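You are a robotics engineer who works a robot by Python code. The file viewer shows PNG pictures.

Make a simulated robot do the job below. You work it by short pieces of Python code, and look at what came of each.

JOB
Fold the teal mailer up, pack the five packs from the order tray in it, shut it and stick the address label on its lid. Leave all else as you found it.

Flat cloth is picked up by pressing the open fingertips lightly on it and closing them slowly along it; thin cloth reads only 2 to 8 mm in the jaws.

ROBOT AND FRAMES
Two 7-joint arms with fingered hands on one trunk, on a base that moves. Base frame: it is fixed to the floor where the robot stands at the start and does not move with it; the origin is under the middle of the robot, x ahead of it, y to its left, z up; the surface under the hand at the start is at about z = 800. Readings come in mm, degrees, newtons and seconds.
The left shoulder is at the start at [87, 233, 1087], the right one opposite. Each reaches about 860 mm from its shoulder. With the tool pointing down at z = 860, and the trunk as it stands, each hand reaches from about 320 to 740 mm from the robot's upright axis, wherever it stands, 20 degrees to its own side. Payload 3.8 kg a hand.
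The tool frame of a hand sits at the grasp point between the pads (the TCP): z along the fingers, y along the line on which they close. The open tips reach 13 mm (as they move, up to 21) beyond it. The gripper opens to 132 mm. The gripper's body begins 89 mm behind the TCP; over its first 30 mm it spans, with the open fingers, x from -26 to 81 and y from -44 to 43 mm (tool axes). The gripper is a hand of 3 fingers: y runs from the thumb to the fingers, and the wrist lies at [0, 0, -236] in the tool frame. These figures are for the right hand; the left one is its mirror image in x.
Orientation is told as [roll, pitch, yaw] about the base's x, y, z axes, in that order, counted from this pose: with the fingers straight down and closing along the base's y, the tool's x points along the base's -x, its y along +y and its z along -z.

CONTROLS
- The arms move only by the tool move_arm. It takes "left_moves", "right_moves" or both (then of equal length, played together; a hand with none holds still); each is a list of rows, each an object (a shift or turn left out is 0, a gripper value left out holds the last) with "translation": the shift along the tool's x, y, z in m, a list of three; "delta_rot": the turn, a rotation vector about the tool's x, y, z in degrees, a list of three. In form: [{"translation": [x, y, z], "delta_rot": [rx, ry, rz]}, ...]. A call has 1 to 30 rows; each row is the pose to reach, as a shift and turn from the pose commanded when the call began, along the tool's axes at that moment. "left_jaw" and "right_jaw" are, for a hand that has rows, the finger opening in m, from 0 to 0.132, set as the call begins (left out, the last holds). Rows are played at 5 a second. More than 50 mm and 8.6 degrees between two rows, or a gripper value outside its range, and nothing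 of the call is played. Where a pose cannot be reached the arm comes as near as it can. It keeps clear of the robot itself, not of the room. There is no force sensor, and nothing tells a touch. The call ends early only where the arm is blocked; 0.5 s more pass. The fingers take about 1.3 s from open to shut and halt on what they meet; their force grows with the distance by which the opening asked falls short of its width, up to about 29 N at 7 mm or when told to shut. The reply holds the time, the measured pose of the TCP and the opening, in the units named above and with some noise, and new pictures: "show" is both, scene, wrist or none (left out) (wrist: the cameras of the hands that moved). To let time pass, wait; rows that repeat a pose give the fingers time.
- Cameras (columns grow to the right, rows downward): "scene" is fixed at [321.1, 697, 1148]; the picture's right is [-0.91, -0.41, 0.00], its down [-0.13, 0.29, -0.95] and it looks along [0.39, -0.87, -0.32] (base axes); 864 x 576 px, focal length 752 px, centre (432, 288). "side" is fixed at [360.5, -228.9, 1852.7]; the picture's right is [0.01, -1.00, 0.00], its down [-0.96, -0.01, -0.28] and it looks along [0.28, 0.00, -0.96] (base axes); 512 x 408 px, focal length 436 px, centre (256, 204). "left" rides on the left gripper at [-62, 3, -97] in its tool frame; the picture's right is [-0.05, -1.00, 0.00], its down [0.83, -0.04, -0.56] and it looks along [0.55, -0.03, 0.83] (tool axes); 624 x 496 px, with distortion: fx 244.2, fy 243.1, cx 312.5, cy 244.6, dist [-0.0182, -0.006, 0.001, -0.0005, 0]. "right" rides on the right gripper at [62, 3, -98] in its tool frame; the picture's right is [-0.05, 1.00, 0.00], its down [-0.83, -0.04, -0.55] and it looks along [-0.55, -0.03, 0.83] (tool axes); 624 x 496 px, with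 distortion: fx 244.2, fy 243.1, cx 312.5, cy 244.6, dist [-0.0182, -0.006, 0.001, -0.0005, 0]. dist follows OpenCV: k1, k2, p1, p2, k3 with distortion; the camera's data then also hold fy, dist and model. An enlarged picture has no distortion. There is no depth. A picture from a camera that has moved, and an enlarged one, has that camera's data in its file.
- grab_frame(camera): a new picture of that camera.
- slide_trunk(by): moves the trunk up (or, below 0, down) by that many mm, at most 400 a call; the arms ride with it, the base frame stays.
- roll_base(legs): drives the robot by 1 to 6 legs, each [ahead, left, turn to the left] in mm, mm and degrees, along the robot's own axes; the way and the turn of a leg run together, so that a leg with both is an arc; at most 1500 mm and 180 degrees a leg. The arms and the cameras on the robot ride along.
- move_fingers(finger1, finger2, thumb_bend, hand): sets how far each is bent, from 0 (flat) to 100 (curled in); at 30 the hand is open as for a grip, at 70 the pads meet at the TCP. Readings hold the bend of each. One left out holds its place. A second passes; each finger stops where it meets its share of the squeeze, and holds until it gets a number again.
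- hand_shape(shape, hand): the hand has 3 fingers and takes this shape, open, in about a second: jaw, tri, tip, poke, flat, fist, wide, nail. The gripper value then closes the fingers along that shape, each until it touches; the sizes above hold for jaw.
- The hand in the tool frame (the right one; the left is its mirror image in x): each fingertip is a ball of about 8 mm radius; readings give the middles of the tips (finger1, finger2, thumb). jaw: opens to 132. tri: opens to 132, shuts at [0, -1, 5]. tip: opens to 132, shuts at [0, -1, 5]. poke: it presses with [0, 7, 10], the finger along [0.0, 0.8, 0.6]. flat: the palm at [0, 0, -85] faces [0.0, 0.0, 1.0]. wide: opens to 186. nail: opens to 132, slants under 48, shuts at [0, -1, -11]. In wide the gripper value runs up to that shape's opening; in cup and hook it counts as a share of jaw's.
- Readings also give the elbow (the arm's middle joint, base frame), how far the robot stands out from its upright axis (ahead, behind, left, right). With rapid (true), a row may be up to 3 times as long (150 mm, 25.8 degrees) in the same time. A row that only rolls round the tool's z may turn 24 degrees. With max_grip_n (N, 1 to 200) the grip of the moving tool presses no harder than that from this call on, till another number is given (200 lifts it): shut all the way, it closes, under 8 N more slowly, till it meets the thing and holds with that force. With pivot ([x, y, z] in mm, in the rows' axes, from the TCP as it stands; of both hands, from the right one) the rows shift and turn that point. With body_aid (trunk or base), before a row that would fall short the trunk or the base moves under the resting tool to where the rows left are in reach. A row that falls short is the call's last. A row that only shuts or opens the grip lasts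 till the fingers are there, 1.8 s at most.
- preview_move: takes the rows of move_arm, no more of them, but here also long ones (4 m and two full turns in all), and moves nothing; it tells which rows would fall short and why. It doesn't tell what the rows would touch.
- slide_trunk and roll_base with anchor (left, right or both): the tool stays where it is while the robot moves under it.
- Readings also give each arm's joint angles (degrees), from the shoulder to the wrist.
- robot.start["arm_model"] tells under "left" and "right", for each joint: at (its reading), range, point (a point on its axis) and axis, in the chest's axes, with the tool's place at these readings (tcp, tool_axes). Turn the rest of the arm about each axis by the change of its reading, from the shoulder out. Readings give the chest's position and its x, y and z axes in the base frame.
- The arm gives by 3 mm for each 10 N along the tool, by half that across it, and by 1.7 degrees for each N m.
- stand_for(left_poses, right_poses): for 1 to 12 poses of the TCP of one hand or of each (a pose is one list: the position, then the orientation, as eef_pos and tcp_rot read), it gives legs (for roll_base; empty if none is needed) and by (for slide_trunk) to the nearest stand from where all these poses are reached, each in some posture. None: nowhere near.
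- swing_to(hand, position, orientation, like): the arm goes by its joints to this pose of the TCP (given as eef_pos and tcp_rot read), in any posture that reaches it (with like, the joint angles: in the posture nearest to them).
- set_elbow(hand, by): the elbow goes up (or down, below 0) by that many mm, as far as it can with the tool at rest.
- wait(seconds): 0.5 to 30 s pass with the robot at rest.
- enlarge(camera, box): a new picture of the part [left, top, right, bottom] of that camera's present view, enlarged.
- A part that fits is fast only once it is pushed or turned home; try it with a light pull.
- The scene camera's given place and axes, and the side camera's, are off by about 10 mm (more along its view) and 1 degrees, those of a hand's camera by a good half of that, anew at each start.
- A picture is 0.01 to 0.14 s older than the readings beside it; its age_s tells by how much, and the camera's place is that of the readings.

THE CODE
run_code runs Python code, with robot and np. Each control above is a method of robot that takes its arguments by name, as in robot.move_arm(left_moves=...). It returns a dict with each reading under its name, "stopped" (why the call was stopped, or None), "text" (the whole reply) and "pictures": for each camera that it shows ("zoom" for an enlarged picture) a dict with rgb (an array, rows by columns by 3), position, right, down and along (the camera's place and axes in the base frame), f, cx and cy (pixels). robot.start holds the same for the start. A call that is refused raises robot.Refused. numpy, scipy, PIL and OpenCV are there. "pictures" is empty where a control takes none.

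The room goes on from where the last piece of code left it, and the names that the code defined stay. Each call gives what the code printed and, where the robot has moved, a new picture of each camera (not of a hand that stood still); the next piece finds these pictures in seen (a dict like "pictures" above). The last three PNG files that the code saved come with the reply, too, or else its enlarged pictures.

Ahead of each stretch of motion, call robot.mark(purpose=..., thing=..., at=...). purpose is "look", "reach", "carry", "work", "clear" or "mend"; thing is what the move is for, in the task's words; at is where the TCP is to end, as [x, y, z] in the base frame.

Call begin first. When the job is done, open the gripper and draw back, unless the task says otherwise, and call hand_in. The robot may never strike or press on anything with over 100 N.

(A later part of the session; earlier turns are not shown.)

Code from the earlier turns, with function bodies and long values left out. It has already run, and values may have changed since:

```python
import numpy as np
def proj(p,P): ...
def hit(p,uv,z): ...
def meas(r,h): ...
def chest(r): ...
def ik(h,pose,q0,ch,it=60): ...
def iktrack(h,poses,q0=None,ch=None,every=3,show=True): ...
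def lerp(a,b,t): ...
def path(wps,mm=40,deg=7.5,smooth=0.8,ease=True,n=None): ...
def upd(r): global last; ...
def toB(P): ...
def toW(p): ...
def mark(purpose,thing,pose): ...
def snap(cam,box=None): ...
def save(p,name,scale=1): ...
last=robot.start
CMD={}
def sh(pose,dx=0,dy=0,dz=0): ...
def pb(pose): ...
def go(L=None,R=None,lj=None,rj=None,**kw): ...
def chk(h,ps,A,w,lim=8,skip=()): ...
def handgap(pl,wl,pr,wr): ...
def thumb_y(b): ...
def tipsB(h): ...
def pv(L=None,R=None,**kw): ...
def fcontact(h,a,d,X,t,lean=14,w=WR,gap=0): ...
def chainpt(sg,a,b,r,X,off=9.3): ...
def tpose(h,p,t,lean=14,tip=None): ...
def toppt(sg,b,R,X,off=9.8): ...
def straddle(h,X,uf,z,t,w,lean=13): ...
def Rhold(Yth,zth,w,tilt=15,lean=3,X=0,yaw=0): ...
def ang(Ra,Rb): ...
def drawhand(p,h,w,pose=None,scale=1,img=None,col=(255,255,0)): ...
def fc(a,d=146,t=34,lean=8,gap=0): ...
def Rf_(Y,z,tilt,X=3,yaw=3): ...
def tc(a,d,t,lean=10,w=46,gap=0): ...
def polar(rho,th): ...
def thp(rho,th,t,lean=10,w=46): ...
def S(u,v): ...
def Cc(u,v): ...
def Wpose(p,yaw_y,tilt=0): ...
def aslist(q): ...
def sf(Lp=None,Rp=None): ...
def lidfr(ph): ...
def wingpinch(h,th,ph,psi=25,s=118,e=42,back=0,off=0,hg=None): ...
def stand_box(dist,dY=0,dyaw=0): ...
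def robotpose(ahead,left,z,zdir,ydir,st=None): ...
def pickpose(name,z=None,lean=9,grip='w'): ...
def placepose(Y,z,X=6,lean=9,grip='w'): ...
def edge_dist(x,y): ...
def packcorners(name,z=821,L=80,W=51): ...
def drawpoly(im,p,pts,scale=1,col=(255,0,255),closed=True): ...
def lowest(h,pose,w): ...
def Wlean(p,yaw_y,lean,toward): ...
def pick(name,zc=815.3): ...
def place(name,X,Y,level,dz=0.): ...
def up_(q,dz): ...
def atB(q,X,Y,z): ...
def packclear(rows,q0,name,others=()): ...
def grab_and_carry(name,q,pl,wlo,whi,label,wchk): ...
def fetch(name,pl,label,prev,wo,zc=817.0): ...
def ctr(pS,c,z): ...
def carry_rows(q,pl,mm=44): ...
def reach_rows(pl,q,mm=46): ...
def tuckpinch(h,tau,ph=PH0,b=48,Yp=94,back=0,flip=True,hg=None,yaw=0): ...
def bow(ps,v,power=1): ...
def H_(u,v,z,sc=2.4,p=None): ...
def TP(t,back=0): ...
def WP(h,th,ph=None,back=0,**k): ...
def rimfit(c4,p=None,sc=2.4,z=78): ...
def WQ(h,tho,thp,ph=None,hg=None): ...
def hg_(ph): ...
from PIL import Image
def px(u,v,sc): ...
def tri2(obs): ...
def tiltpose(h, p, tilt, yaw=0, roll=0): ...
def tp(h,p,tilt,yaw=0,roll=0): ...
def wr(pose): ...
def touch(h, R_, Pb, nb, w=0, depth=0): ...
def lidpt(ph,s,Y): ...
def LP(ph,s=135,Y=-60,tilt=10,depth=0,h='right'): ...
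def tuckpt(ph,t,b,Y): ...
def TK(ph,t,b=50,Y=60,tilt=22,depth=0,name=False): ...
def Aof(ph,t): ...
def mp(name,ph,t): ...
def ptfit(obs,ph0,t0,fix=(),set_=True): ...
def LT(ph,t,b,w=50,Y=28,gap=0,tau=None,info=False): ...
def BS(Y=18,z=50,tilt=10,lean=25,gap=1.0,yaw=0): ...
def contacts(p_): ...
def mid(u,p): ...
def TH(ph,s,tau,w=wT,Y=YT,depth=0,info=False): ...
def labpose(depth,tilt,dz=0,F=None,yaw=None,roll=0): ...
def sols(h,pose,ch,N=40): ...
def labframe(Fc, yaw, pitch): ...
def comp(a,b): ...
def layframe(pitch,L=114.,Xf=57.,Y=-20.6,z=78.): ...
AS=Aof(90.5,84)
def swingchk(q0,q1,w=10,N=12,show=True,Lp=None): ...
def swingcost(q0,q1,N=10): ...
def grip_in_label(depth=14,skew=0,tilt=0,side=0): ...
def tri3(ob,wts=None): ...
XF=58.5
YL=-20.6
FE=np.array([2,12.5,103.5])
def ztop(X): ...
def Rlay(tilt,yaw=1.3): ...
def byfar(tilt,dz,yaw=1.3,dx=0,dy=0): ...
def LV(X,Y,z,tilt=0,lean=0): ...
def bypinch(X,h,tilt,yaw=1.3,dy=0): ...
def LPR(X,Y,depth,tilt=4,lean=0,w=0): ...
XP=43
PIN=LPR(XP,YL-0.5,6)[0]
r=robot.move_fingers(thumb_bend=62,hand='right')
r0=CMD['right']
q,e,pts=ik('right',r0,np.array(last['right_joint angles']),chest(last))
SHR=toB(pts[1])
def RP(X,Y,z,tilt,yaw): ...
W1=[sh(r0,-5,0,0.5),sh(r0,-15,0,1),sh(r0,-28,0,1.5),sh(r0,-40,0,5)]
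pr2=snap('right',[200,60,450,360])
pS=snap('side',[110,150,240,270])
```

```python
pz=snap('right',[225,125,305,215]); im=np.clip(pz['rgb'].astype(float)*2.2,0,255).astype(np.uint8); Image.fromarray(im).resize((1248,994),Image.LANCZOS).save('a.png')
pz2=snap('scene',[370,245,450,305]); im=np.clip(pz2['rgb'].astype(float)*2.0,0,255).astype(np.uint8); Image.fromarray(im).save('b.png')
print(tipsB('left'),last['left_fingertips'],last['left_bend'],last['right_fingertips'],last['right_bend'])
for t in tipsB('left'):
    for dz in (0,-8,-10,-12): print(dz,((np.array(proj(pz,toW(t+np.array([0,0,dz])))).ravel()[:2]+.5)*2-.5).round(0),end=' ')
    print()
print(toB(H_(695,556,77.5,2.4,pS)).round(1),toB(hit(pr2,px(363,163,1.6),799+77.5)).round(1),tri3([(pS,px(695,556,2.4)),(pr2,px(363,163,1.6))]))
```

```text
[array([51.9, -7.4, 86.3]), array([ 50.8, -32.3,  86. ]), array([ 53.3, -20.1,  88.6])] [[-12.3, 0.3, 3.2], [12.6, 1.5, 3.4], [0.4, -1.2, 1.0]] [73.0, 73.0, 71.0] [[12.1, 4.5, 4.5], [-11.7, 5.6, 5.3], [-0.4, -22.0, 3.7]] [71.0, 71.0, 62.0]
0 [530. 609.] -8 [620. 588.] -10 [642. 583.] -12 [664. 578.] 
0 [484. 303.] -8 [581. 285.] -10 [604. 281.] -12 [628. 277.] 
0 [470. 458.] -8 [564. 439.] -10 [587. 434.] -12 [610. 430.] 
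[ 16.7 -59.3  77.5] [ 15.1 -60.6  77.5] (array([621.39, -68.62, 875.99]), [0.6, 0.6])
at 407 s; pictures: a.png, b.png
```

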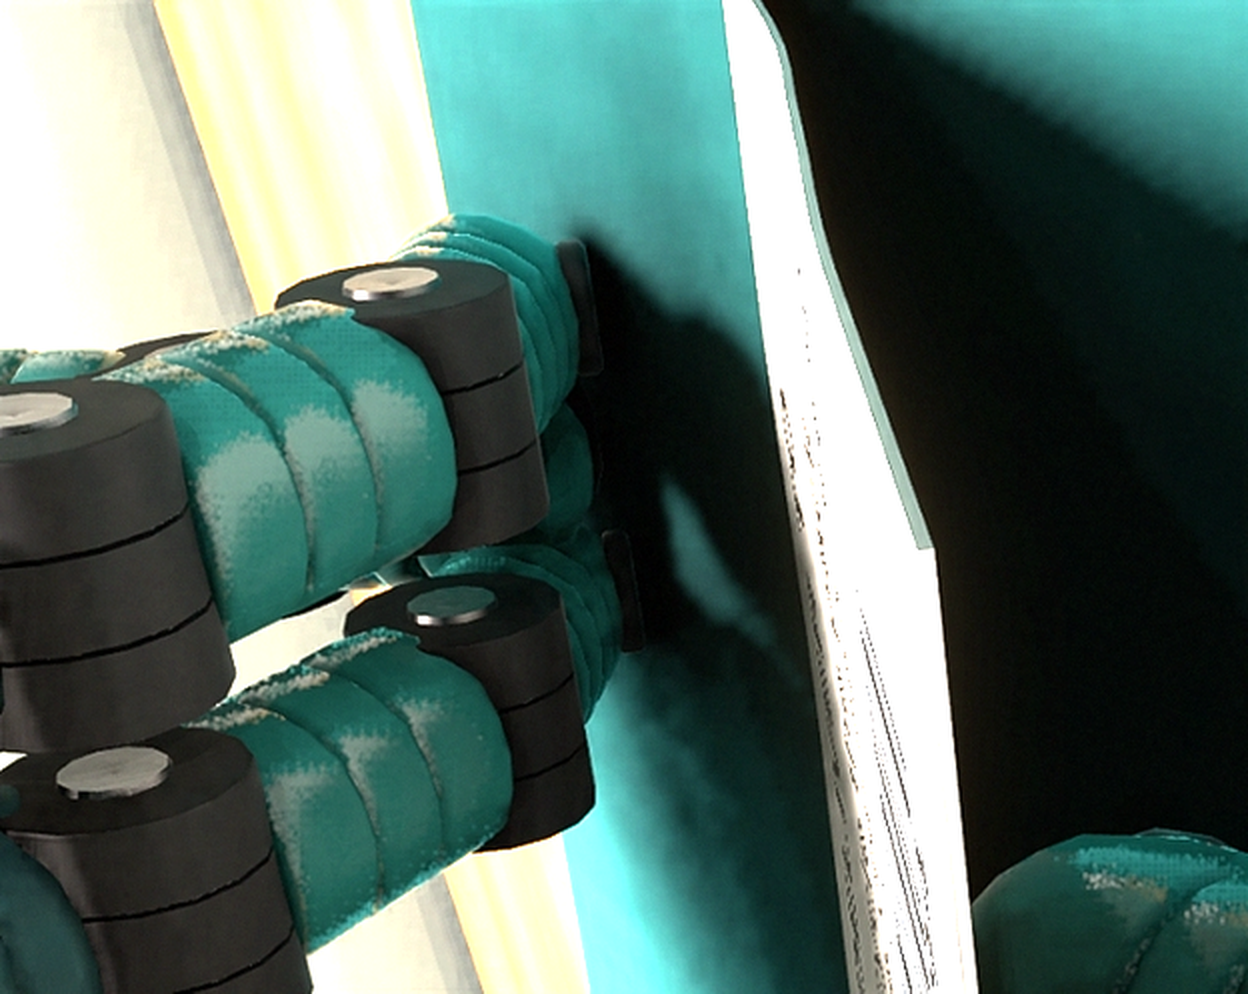

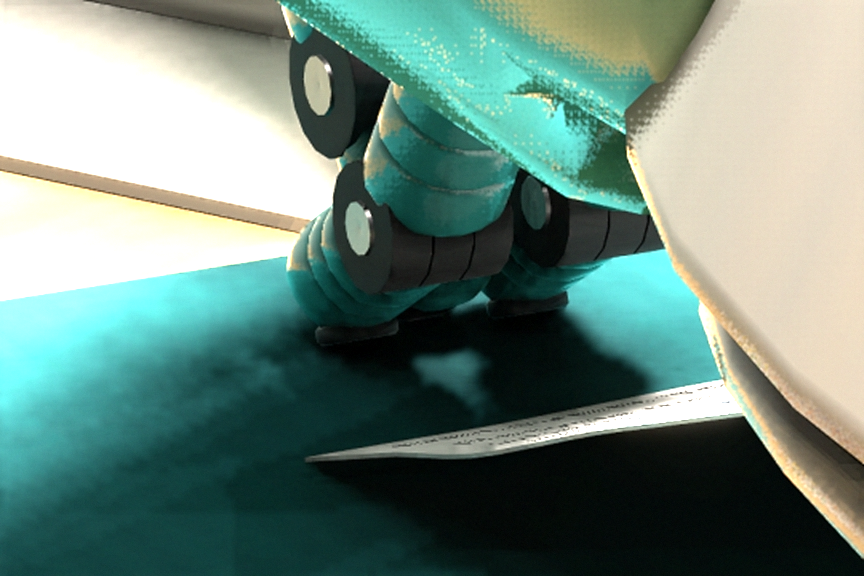

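```python
def ztop(X): return 76.3-0.8*(52-X)/85
def LN(X,Y,depth,tilt=3):
    # closed left tips in a row; nails about 13.3 mm beyond the TCP
    R_=LV(0,0,0,tilt,0)[1]; return (toW(np.array([X,Y,ztop(X)-depth]))-R_@np.array([0,0.9,13.3]),R_)
print(pb(LN(51.5,-20,0,4)))
r0=CMD['right']; l0=CMD['left']
dx=1.5; yw=1.8
up1=bypinch(-74,44,26,yw,-0.3); up2=bypinch(-60,54,22.5,yw,-0.3); up3=bypinch(-42,56,22,yw,-0.3)
PR=[r0,r0,r0,lerp(r0,up1,.45),up1,up2,up3,byfar(22,4,yw,dx),byfar(22.5,-2,yw,dx)]+[bypinch(XF+dx-np.sqrt(99.5**2-h**2)+.3,h,t,yw,dy=-0.3) for h,t in ((42,24.5),(36,27),(32,29),(29.5,30))]
XP=42
zs=[8,22,34,38,38,38,38,38,36,32,25,19,16]
PL=[LN(52+(XP-52)*min(1,i/6),YL-0.5,-z) for i,z in enumerate(zs)]
for l,r in zip(PL,PR): print(toB(r[0]).round(1),'far',toB(r[0]+r[1]@FE).round(0),chk('right',[r],AS,0,lim=15),toB(l[0]).round(0),round(handgap(l,0,r,0)))
t=pv(PL,PR); print(t)
```

```text
P[ 51.5 -20.   89.6] x[ 0. -1.  0.] y[-1.   -0.   -0.07] z[ 0.07 -0.   -1.  ]
[-79.1 -21.5 111.5] far [  4. -21.  49.] {'F': (13.7, 0)} [ 52. -21.  98.] 61
[-79.1 -21.5 111.5] far [  4. -21.  49.] {'F': (13.7, 0)} [ 51. -21. 112.] 65
[-79.1 -21.5 111.5] far [  4. -21.  49.] {'F': (13.7, 0)} [ 49. -21. 124.] 70
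[-78.6 -21.5 115.8] far [  7. -21.  56.] {} [ 47. -21. 128.] 67
[-78.  -21.5 121.1] far [ 10. -21.  64.] {} [ 46. -21. 128.] 62
[-64.1 -21.5 131. ] far [ 27. -21.  80.] {} [ 44. -21. 128.] 44
[-46.2 -21.5 133.1] far [ 45. -21.  83.] {} [ 42. -21. 128.] 28
[-31.3 -21.5 130.7] far [ 60. -21.  80.] {} [ 42. -21. 128.] 18
[-30.9 -21.5 125.5] far [ 60. -21.  74.] {'F': (13.8, 0)} [ 42. -21. 126.] 18
[-34.  -21.5 119.4] far [ 55. -21.  65.] {'F': (10.7, 0), 'lid': (13.4, 0), 'tuck': (13.6, 0)} [ 42. -21. 122.] 21
[-36.5 -21.5 113.5] far [ 50. -21.  55.] {'F': (8.8, 0), 'lid': (8.6, 0), 'tuck': (9.7, 0)} [ 42. -21. 115.] 22
[-37.8 -21.5 109.7] far [ 47. -21.  49.] {'F': (6.4, 0), 'lid': (5.6, 0), 'tuck': (7.1, 0)} [ 42. -21. 109.] 21
[-38.6 -21.5 107.2] far [ 45. -21.  45.] {'F': (4.7, 0), 'lid': (3.5, 0), 'tuck': (5.4, 0)} [ 42. -21. 106.] 21
every row is in reach
at 410 s; pictures: scene, side
```

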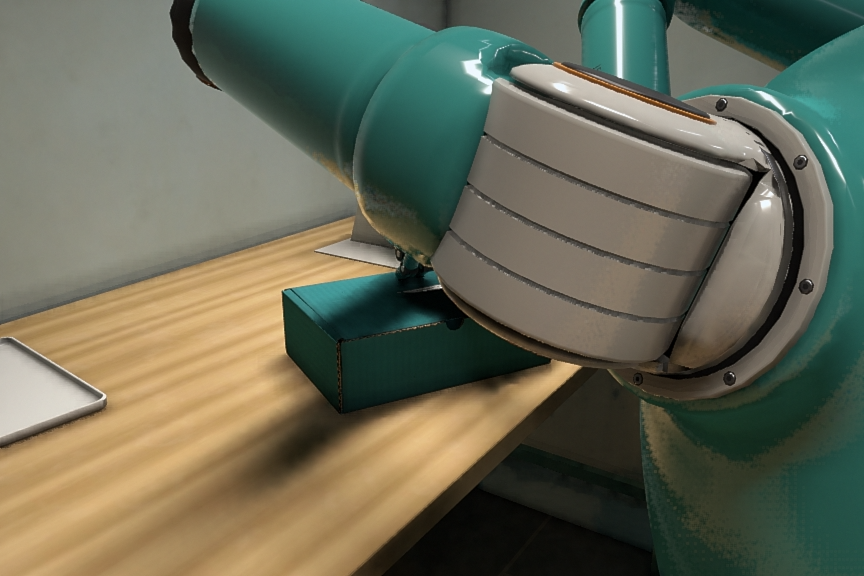

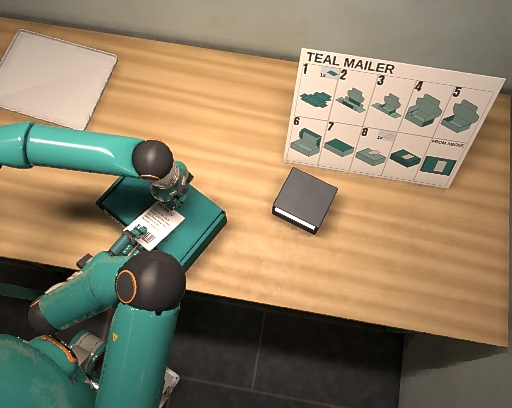

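```python
up1=bypinch(-75,47,25.5,yw,-0.3); up2=bypinch(-61,58,22.5,yw,-0.3); up3=bypinch(-42,59,22,yw,-0.3)
PR=[r0,r0,r0,lerp(r0,up1,.45),up1,up2,up3,byfar(22,5,yw,dx),byfar(22.5,-2,yw,dx)]+[bypinch(XF+dx-np.sqrt(99.5**2-h**2)+.3,h,t,yw,dy=-0.3) for h,t in ((42,24.5),(36,27),(32,29),(29.5,30))]
mark('mend','address label',PR[-1])
go(PL,PR,rj=0)
print(pb(meas(last,'right')),pb(PR[-1]),np.round(last['right_joint angles']),last['right_fingertips'])
print(pb(meas(last,'left')),pb(PL[-1]))
pr2=snap('right',[200,60,450,360]); save(pr2,'b.png',1.6)
pS=snap('side',[110,150,240,270]); save(pS,'a.png',2.4)
pll=snap('left')
```

```text
P[-39.4 -23.  107. ] x[ 0.03 -1.    0.01] y[-0.51 -0.02 -0.86] z[ 0.86  0.03 -0.51] P[-38.6 -21.5 107.2] x[ 0.03 -1.   -0.  ] y[-0.5  -0.02 -0.87] z[ 0.87  0.03 -0.5 ] [ 146.   27. -113.  131.   53.  -93.  -33.] [[12.8, 2.5, 3.7], [-12.1, 2.0, 4.5], [0.1, -9.3, 3.4]]
P[ 42.9 -21.  107.5] x[ 0. -1.  0.] y[-1.   -0.   -0.05] z[ 0.05  0.   -1.  ] P[ 42.2 -21.1 105.5] x[-0. -1.  0.] y[-1.   -0.   -0.05] z[ 0.05 -0.   -1.  ]
at 417 s; pictures: scene, right, left, side, b.png, a.png
```

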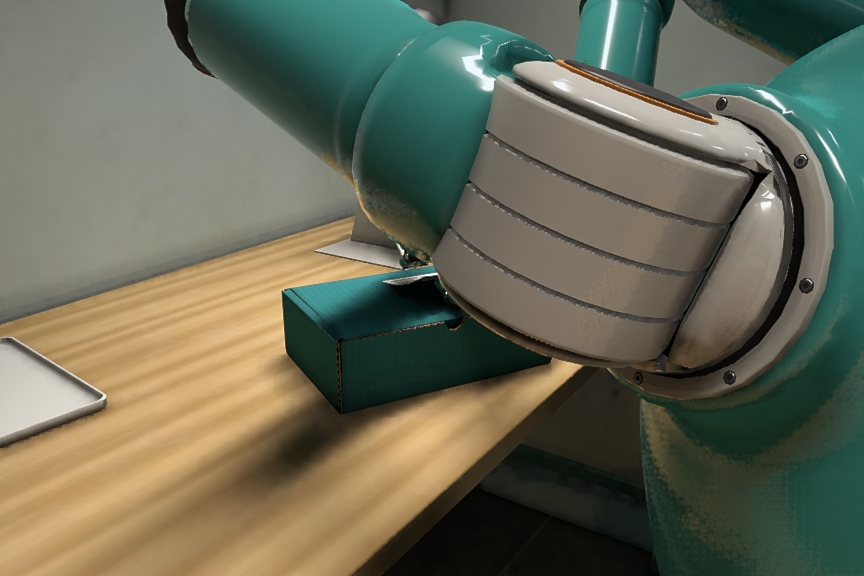

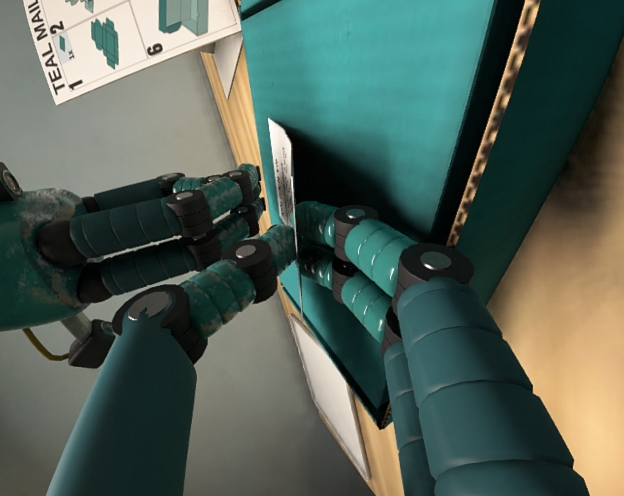

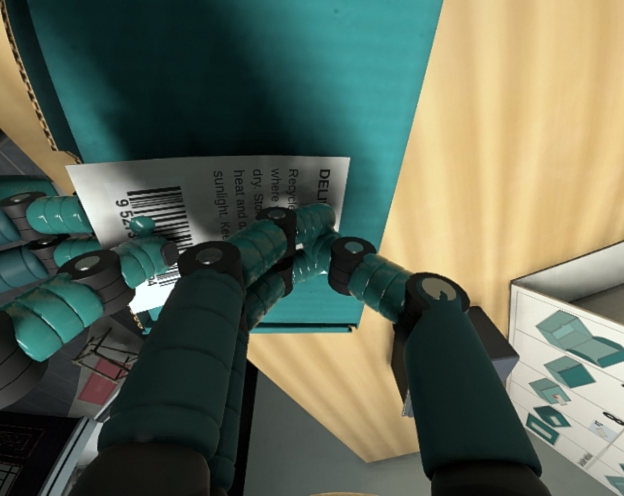

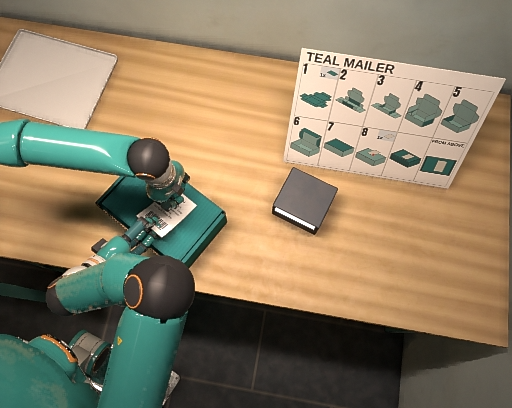

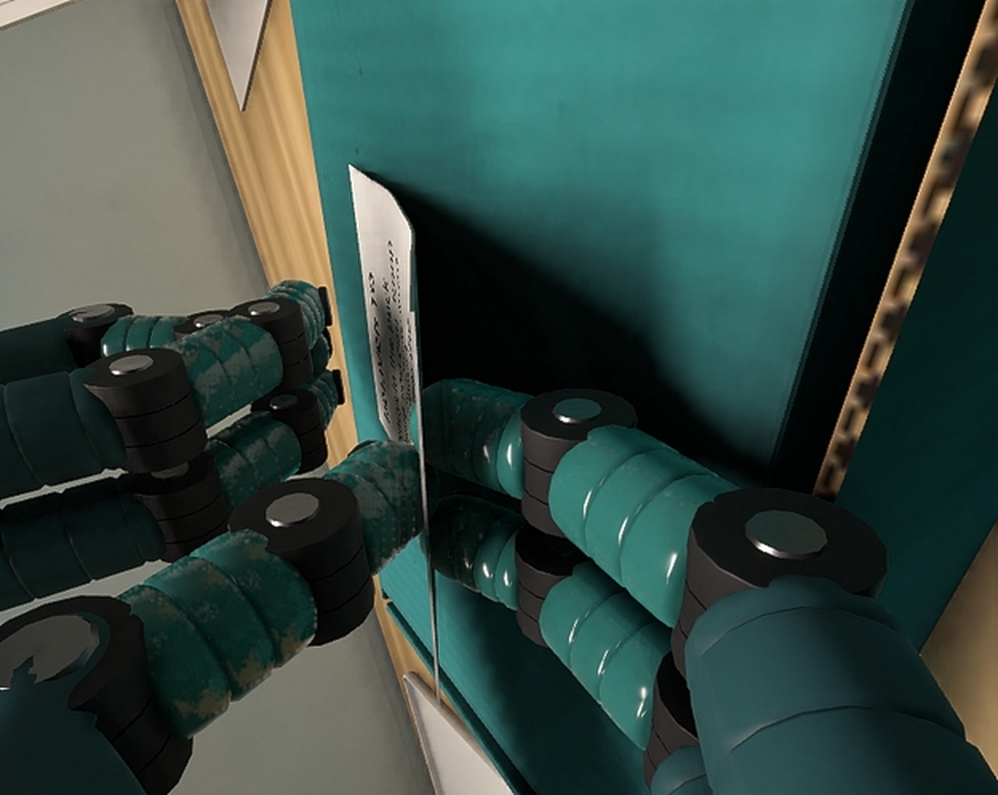

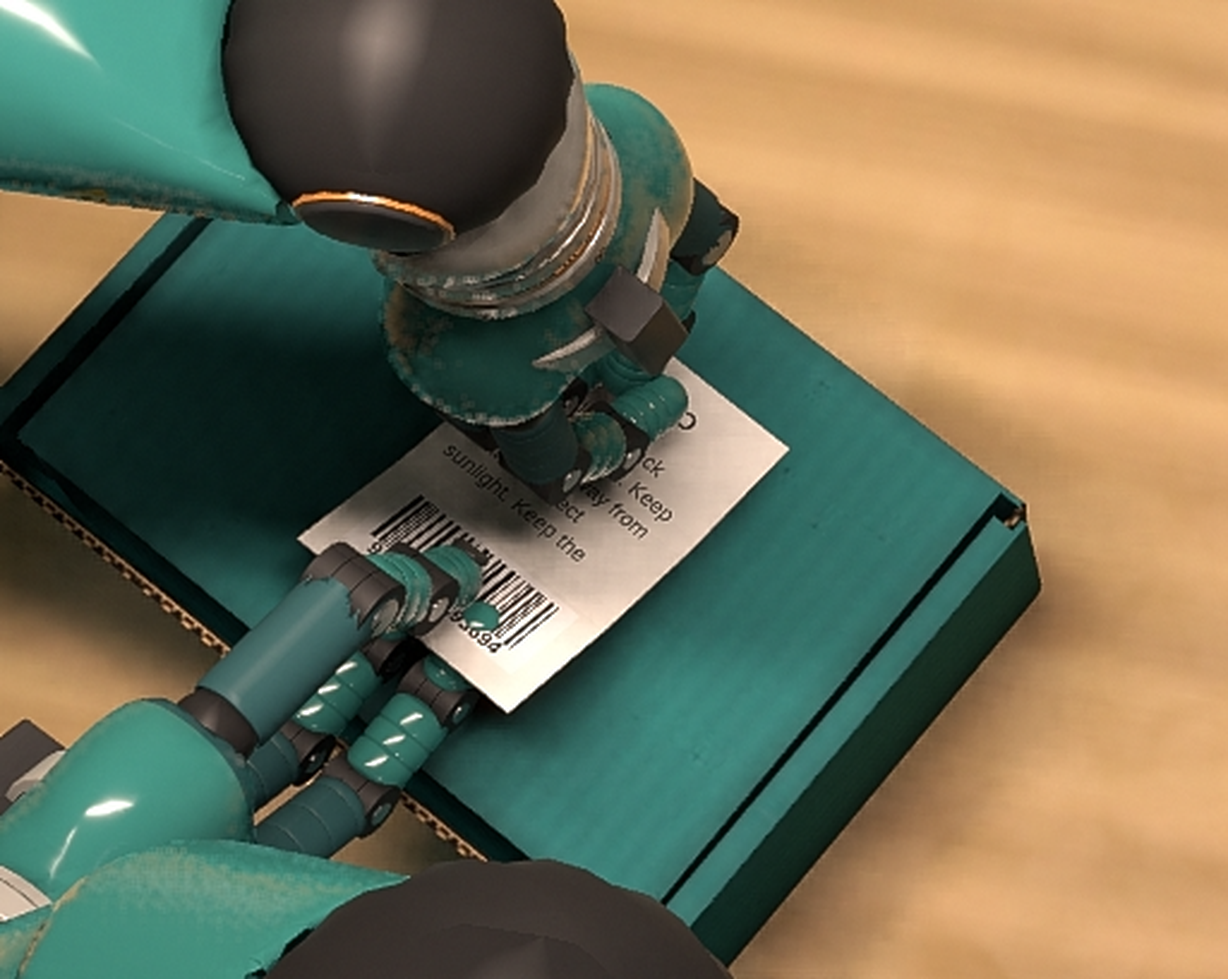

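```python
print('BR',toB(H_(789,449,76.5,2.4,pS)).round(1),'edge',toB(H_(676,358,76.5,2.4,pS)).round(1))
PL=[LN(XP,YL-0.5,d) for d in (-7,0,4,6.5)]
mark('work','address label',PL[-1])
go(PL,None)
print(pb(meas(last,'left')),pb(PL[-1]),tipsB('left'),last['left_fingertips'])
pr2=snap('right',[200,60,450,360]); save(pr2,'b.png',1.6)
pS=snap('side',[110,150,240,270]); save(pS,'a.png',2.4)
pz2=snap('scene',[370,245,450,305]); im=np.clip(pz2['rgb'].astype(float)*2.0,0,255).astype(np.uint8); Image.fromarray(im).save('c.png')
```

```text
BR [ 57.2 -59.6  76.5] edge [ 58.1 -16.5  76.5]
P[ 42.6 -20.8  90. ] x[ 0. -1.  0.] y[-1.   -0.   -0.06] z[ 0.06 -0.   -1.  ] P[ 42.2 -21.1  83. ] x[-0. -1.  0.] y[-1.   -0.   -0.05] z[ 0.05 -0.   -1.  ] [array([41.5, -8.7, 86.8]), array([ 41.3, -33.4,  86.5]), array([ 42.6, -20.5,  88.2])] [[-12.1, 1.2, 3.1], [12.6, 1.5, 3.4], [-0.3, 0.1, 1.8]]
at 419 s; pictures: scene, left, side, b.png, a.png, c.png
```

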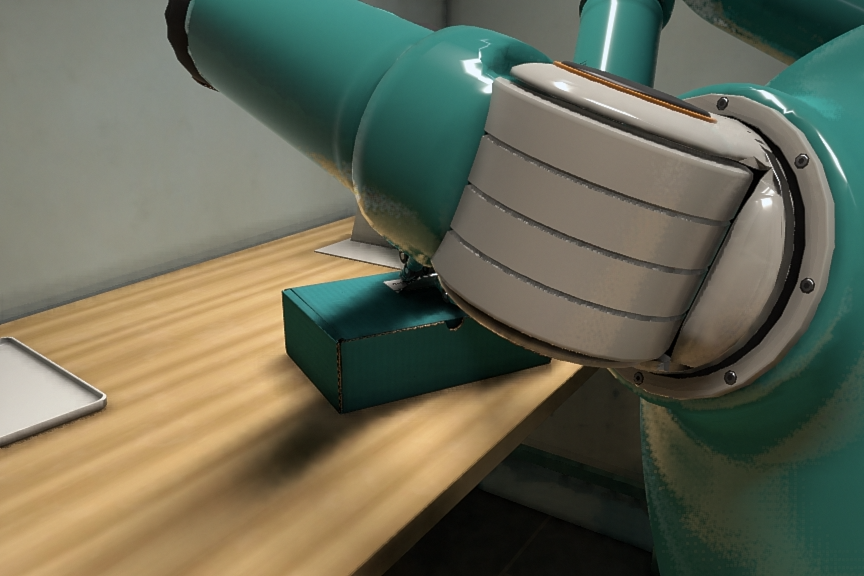

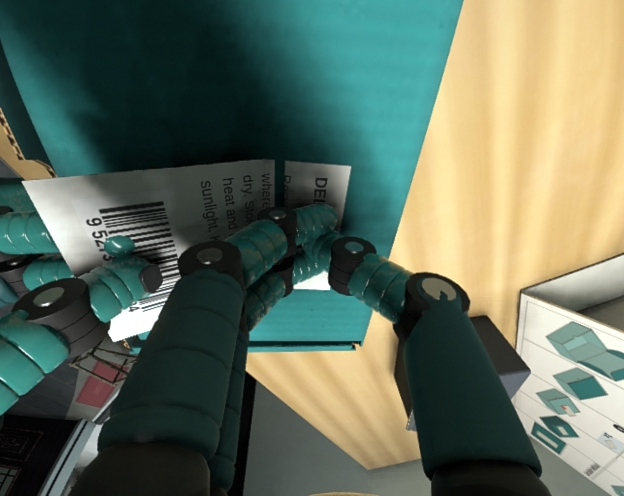

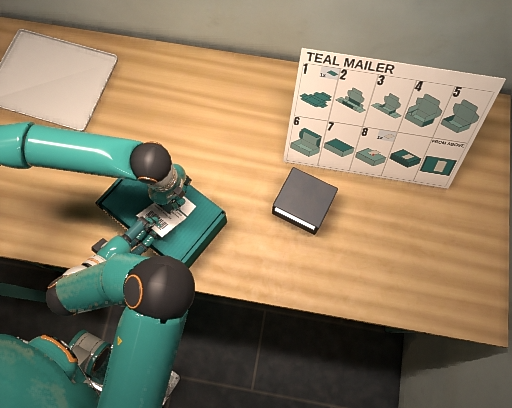

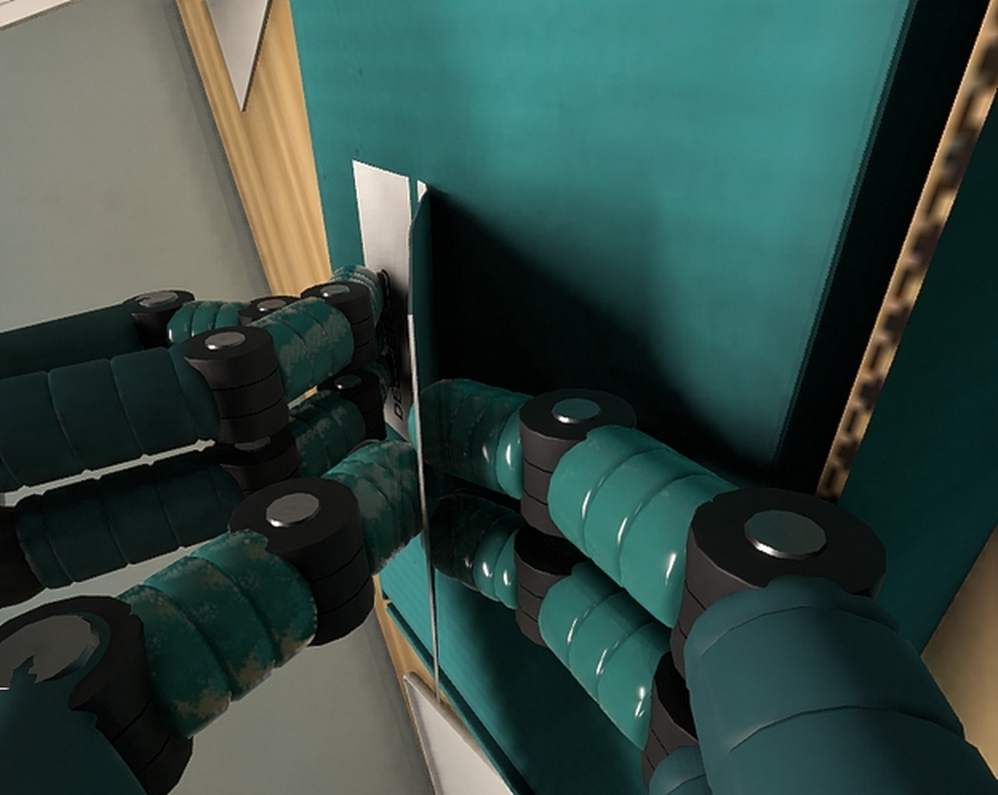

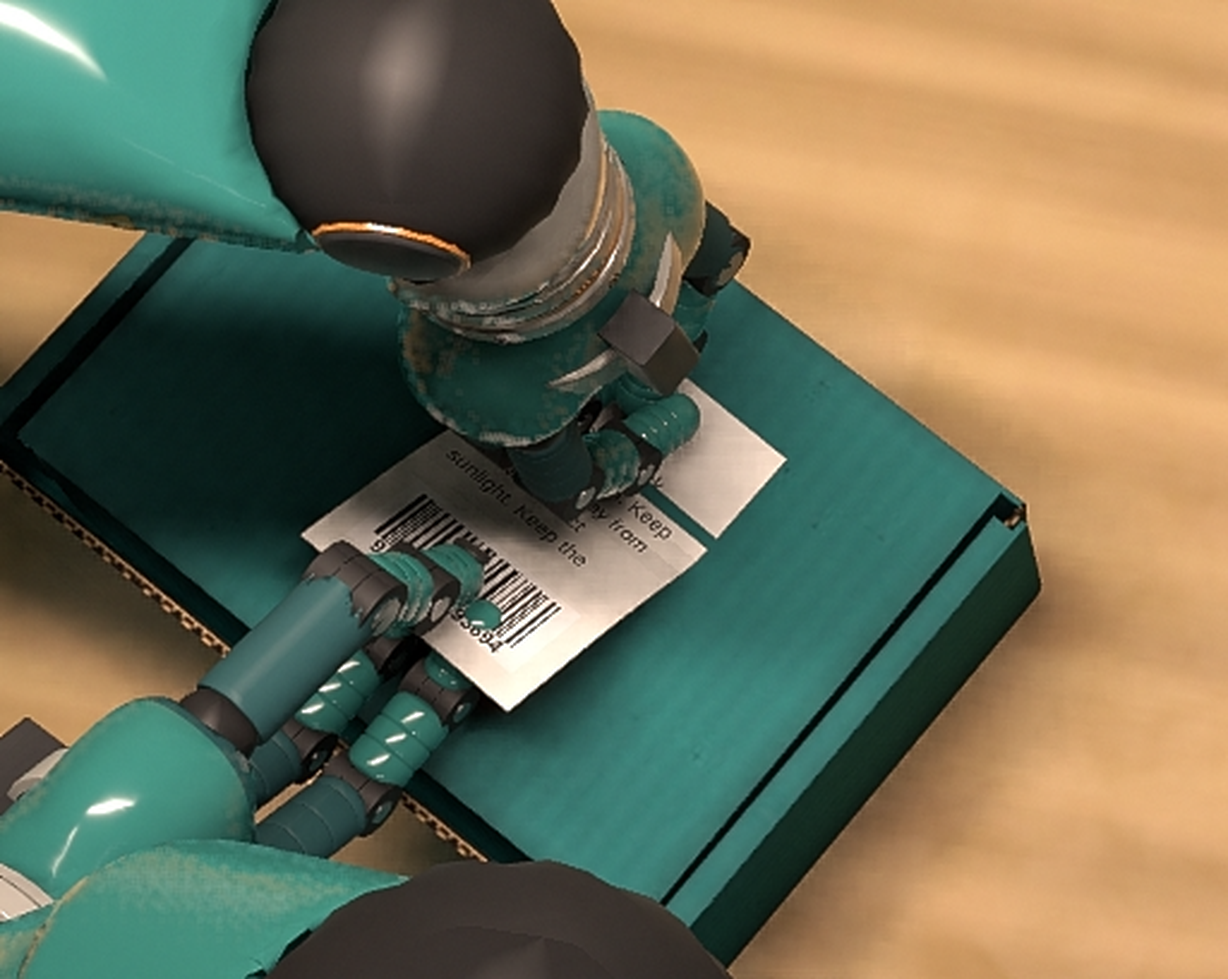

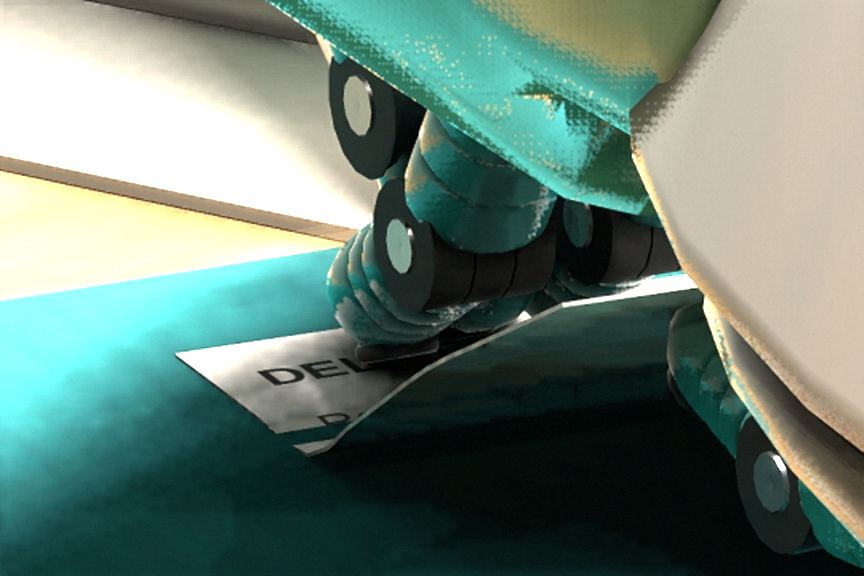

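```python
r0=CMD['right']
mark('clear','address label',sh(r0,-30,0,2))
r=robot.move_fingers(thumb_bend=62,hand='right'); upd(r)
W1=[sh(r0,-3,0,0),sh(r0,-9,0,0),sh(r0,-18,0,0),sh(r0,-30,0,1)]
go(None,W1)
print(pb(meas(last,'right')),pb(meas(last,'left')),last['right_fingertips'])
pr2=snap('right',[200,60,450,360]); save(pr2,'b.png',1.6)
pS=snap('side',[110,150,240,270]); save(pS,'a.png',2.4)
pz2=snap('scene',[370,245,470,320]); im=np.clip(pz2['rgb'].astype(float)*2.0,0,255).astype(np.uint8); Image.fromarray(im).save('c.png')
```

```text
P[-71.3 -22.1 110.6] x[ 0.03 -1.    0.01] y[-0.5  -0.02 -0.86] z[ 0.86  0.03 -0.5 ] P[ 43.3 -21.7  89.7] x[ 0. -1.  0.] y[-1.   -0.   -0.06] z[ 0.06 -0.   -1.  ] [[11.4, 2.9, 3.9], [-11.9, 3.0, 5.0], [0.3, -21.8, 4.4]]
at 421 s; pictures: scene, right, side, b.png, a.png, c.png
```

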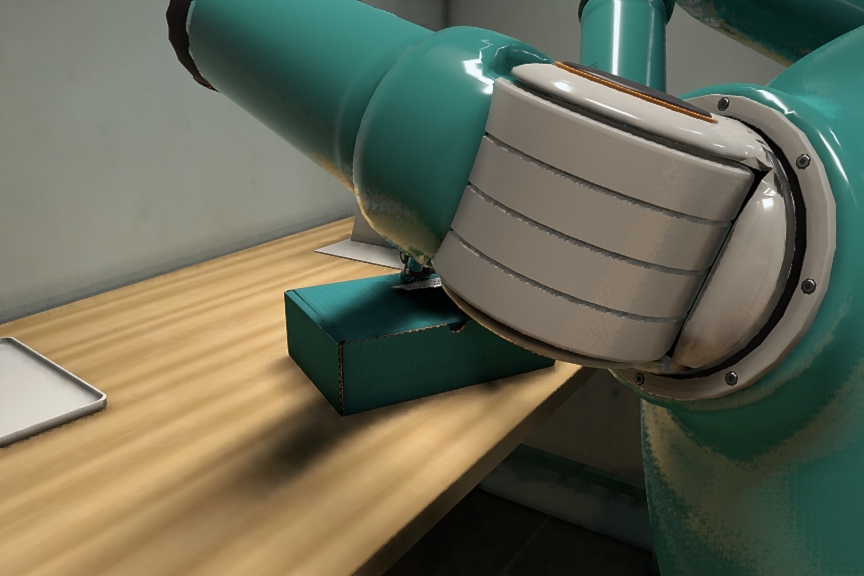

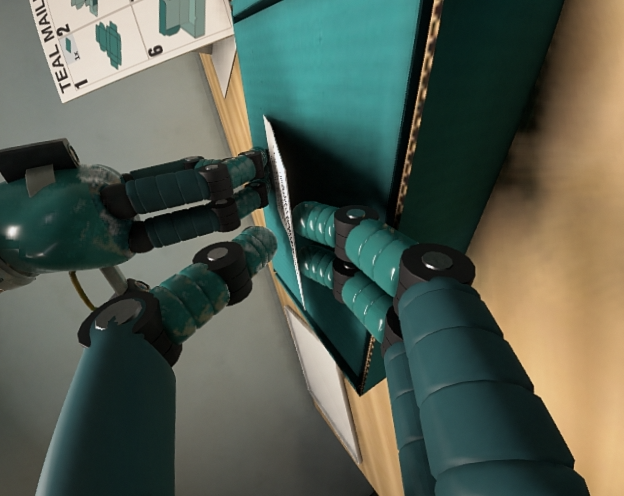

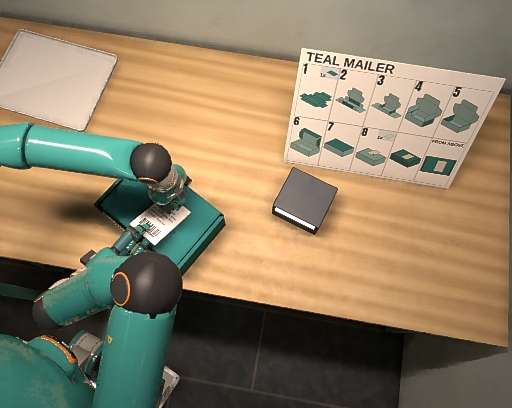

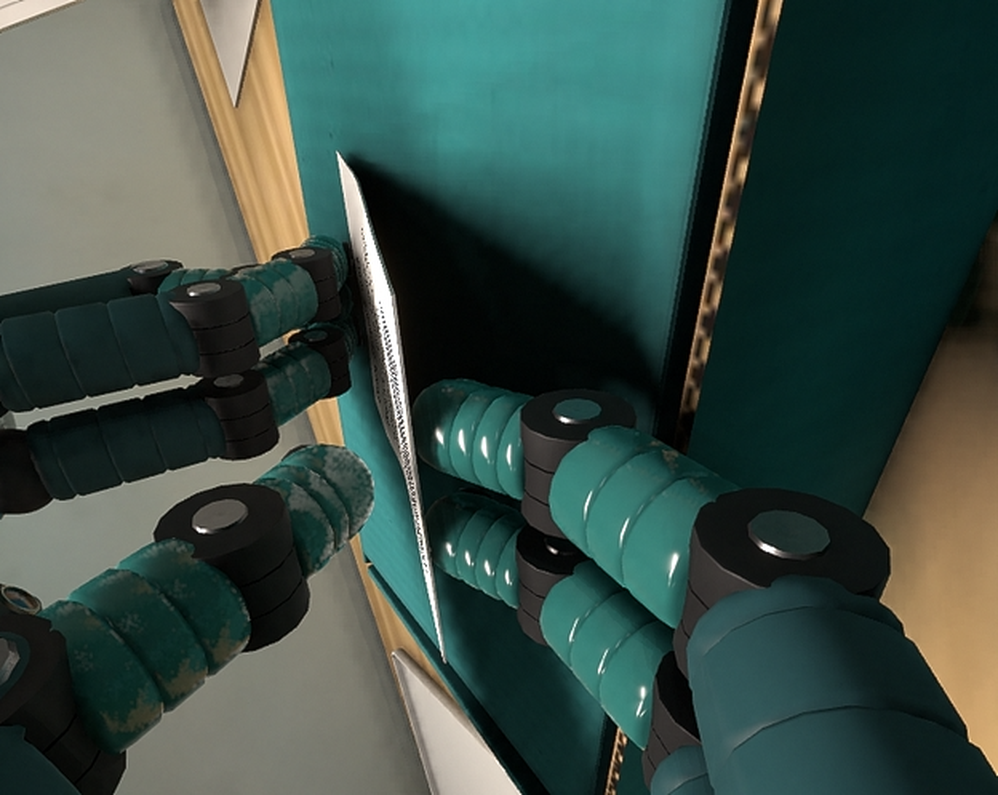

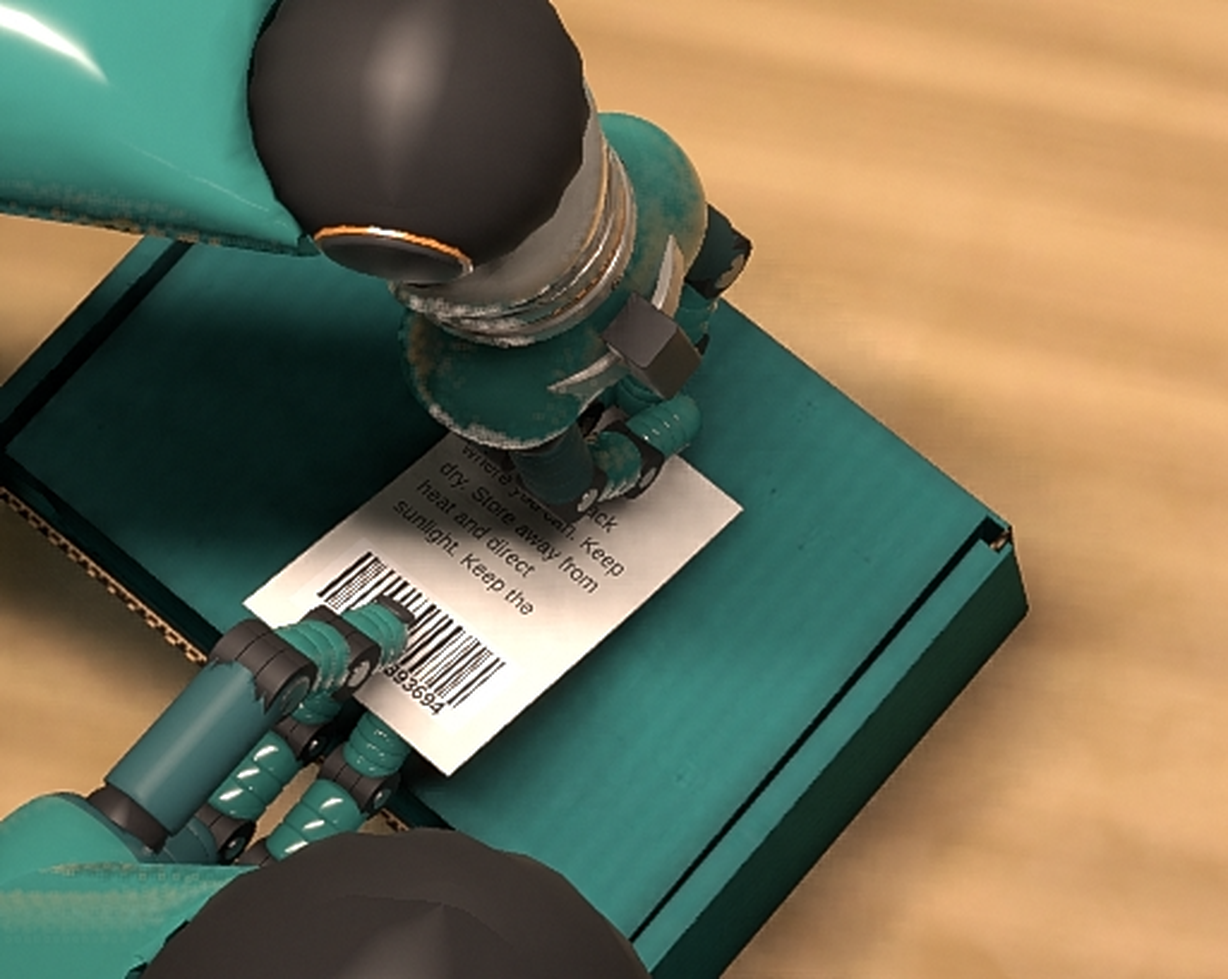

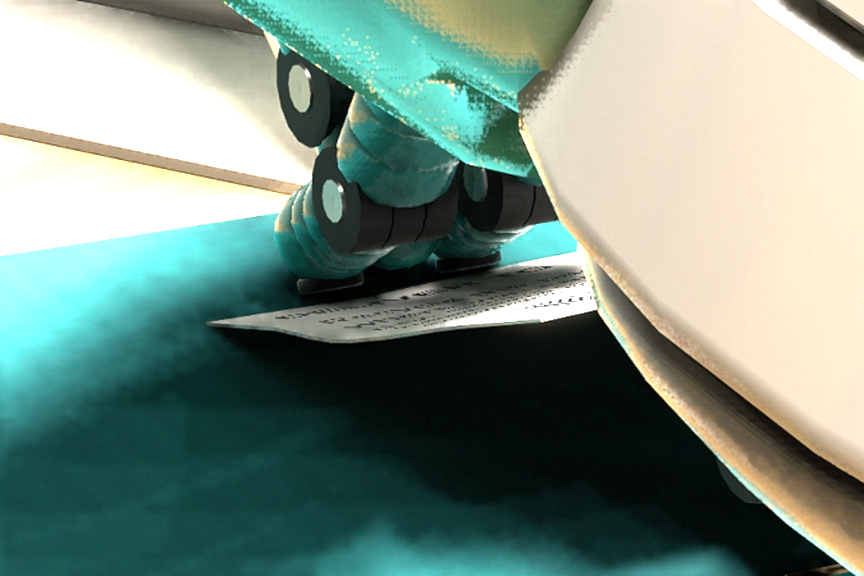

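```python
pz=snap('right',[255,170,375,330]); im=np.clip(pz['rgb'].astype(float)*1.5,0,255).astype(np.uint8); Image.fromarray(im).resize((1248,994),Image.LANCZOS).save('a.png')
pl2=snap('left',[0,120,400,400]); im=np.clip(pl2['rgb'].astype(float)*1.5,0,255).astype(np.uint8); Image.fromarray(im).resize((1248,994),Image.LANCZOS).save('b.png')
pz3=snap('right',[230,100,330,220]); im=np.clip(pz3['rgb'].astype(float)*1.8,0,255).astype(np.uint8); Image.fromarray(im).resize((1248,994),Image.LANCZOS).save('c.png')
print(last['text'])
```

```text
t: 420.8
left_eef_pos: [665.6, -54.5, 888.7]
left_tcp_rot: [-3.4, 0.1, 52.6]
left_grip_width: 0.4
left_shape: wide
left_bend: [73.0, 73.0, 71.0]
left_fingertips: [[-12.1, 1.2, 3.1], [12.6, 1.5, 3.4], [-0.3, 0.1, 1.8]]
left_joint angles: [128.5, 34.3, -90.2, 75.7, -76.0, 80.3, 59.1]
left_elbow: [658.6, 251.5, 1157.5]
right_eef_pos: [574.4, 14.8, 909.6]
right_tcp_rot: [-59.7, 0.4, 54.5]
right_grip_width: 12.0
right_shape: fingers
right_bend: [72.0, 72.0, 62.0]
right_fingertips: [[11.4, 2.9, 3.9], [-11.9, 3.0, 5.0], [0.3, -21.8, 4.4]]
right_joint angles: [146.6, 24.0, -110.4, 133.6, 56.6, -97.1, -28.8]
right_elbow: [431.0, -83.9, 1232.5]
right joints allow a turn about the tool's z of: [210.0, -150.0]
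trunk travel left (down, up): [-371.0, 111.0]
robot x, y, heading: [188.7, 233.1, -29.4]
stands out: [609.0, 280.0, 312.0, 301.0]
chest position: [225.0, 219.4, 1072.3]
chest axes: [[0.7781, -0.435, -0.4531], [0.4879, 0.8729, 0.0], [0.3955, -0.221, 0.8915]]
at 421 s; pictures: a.png, b.png, c.png
```

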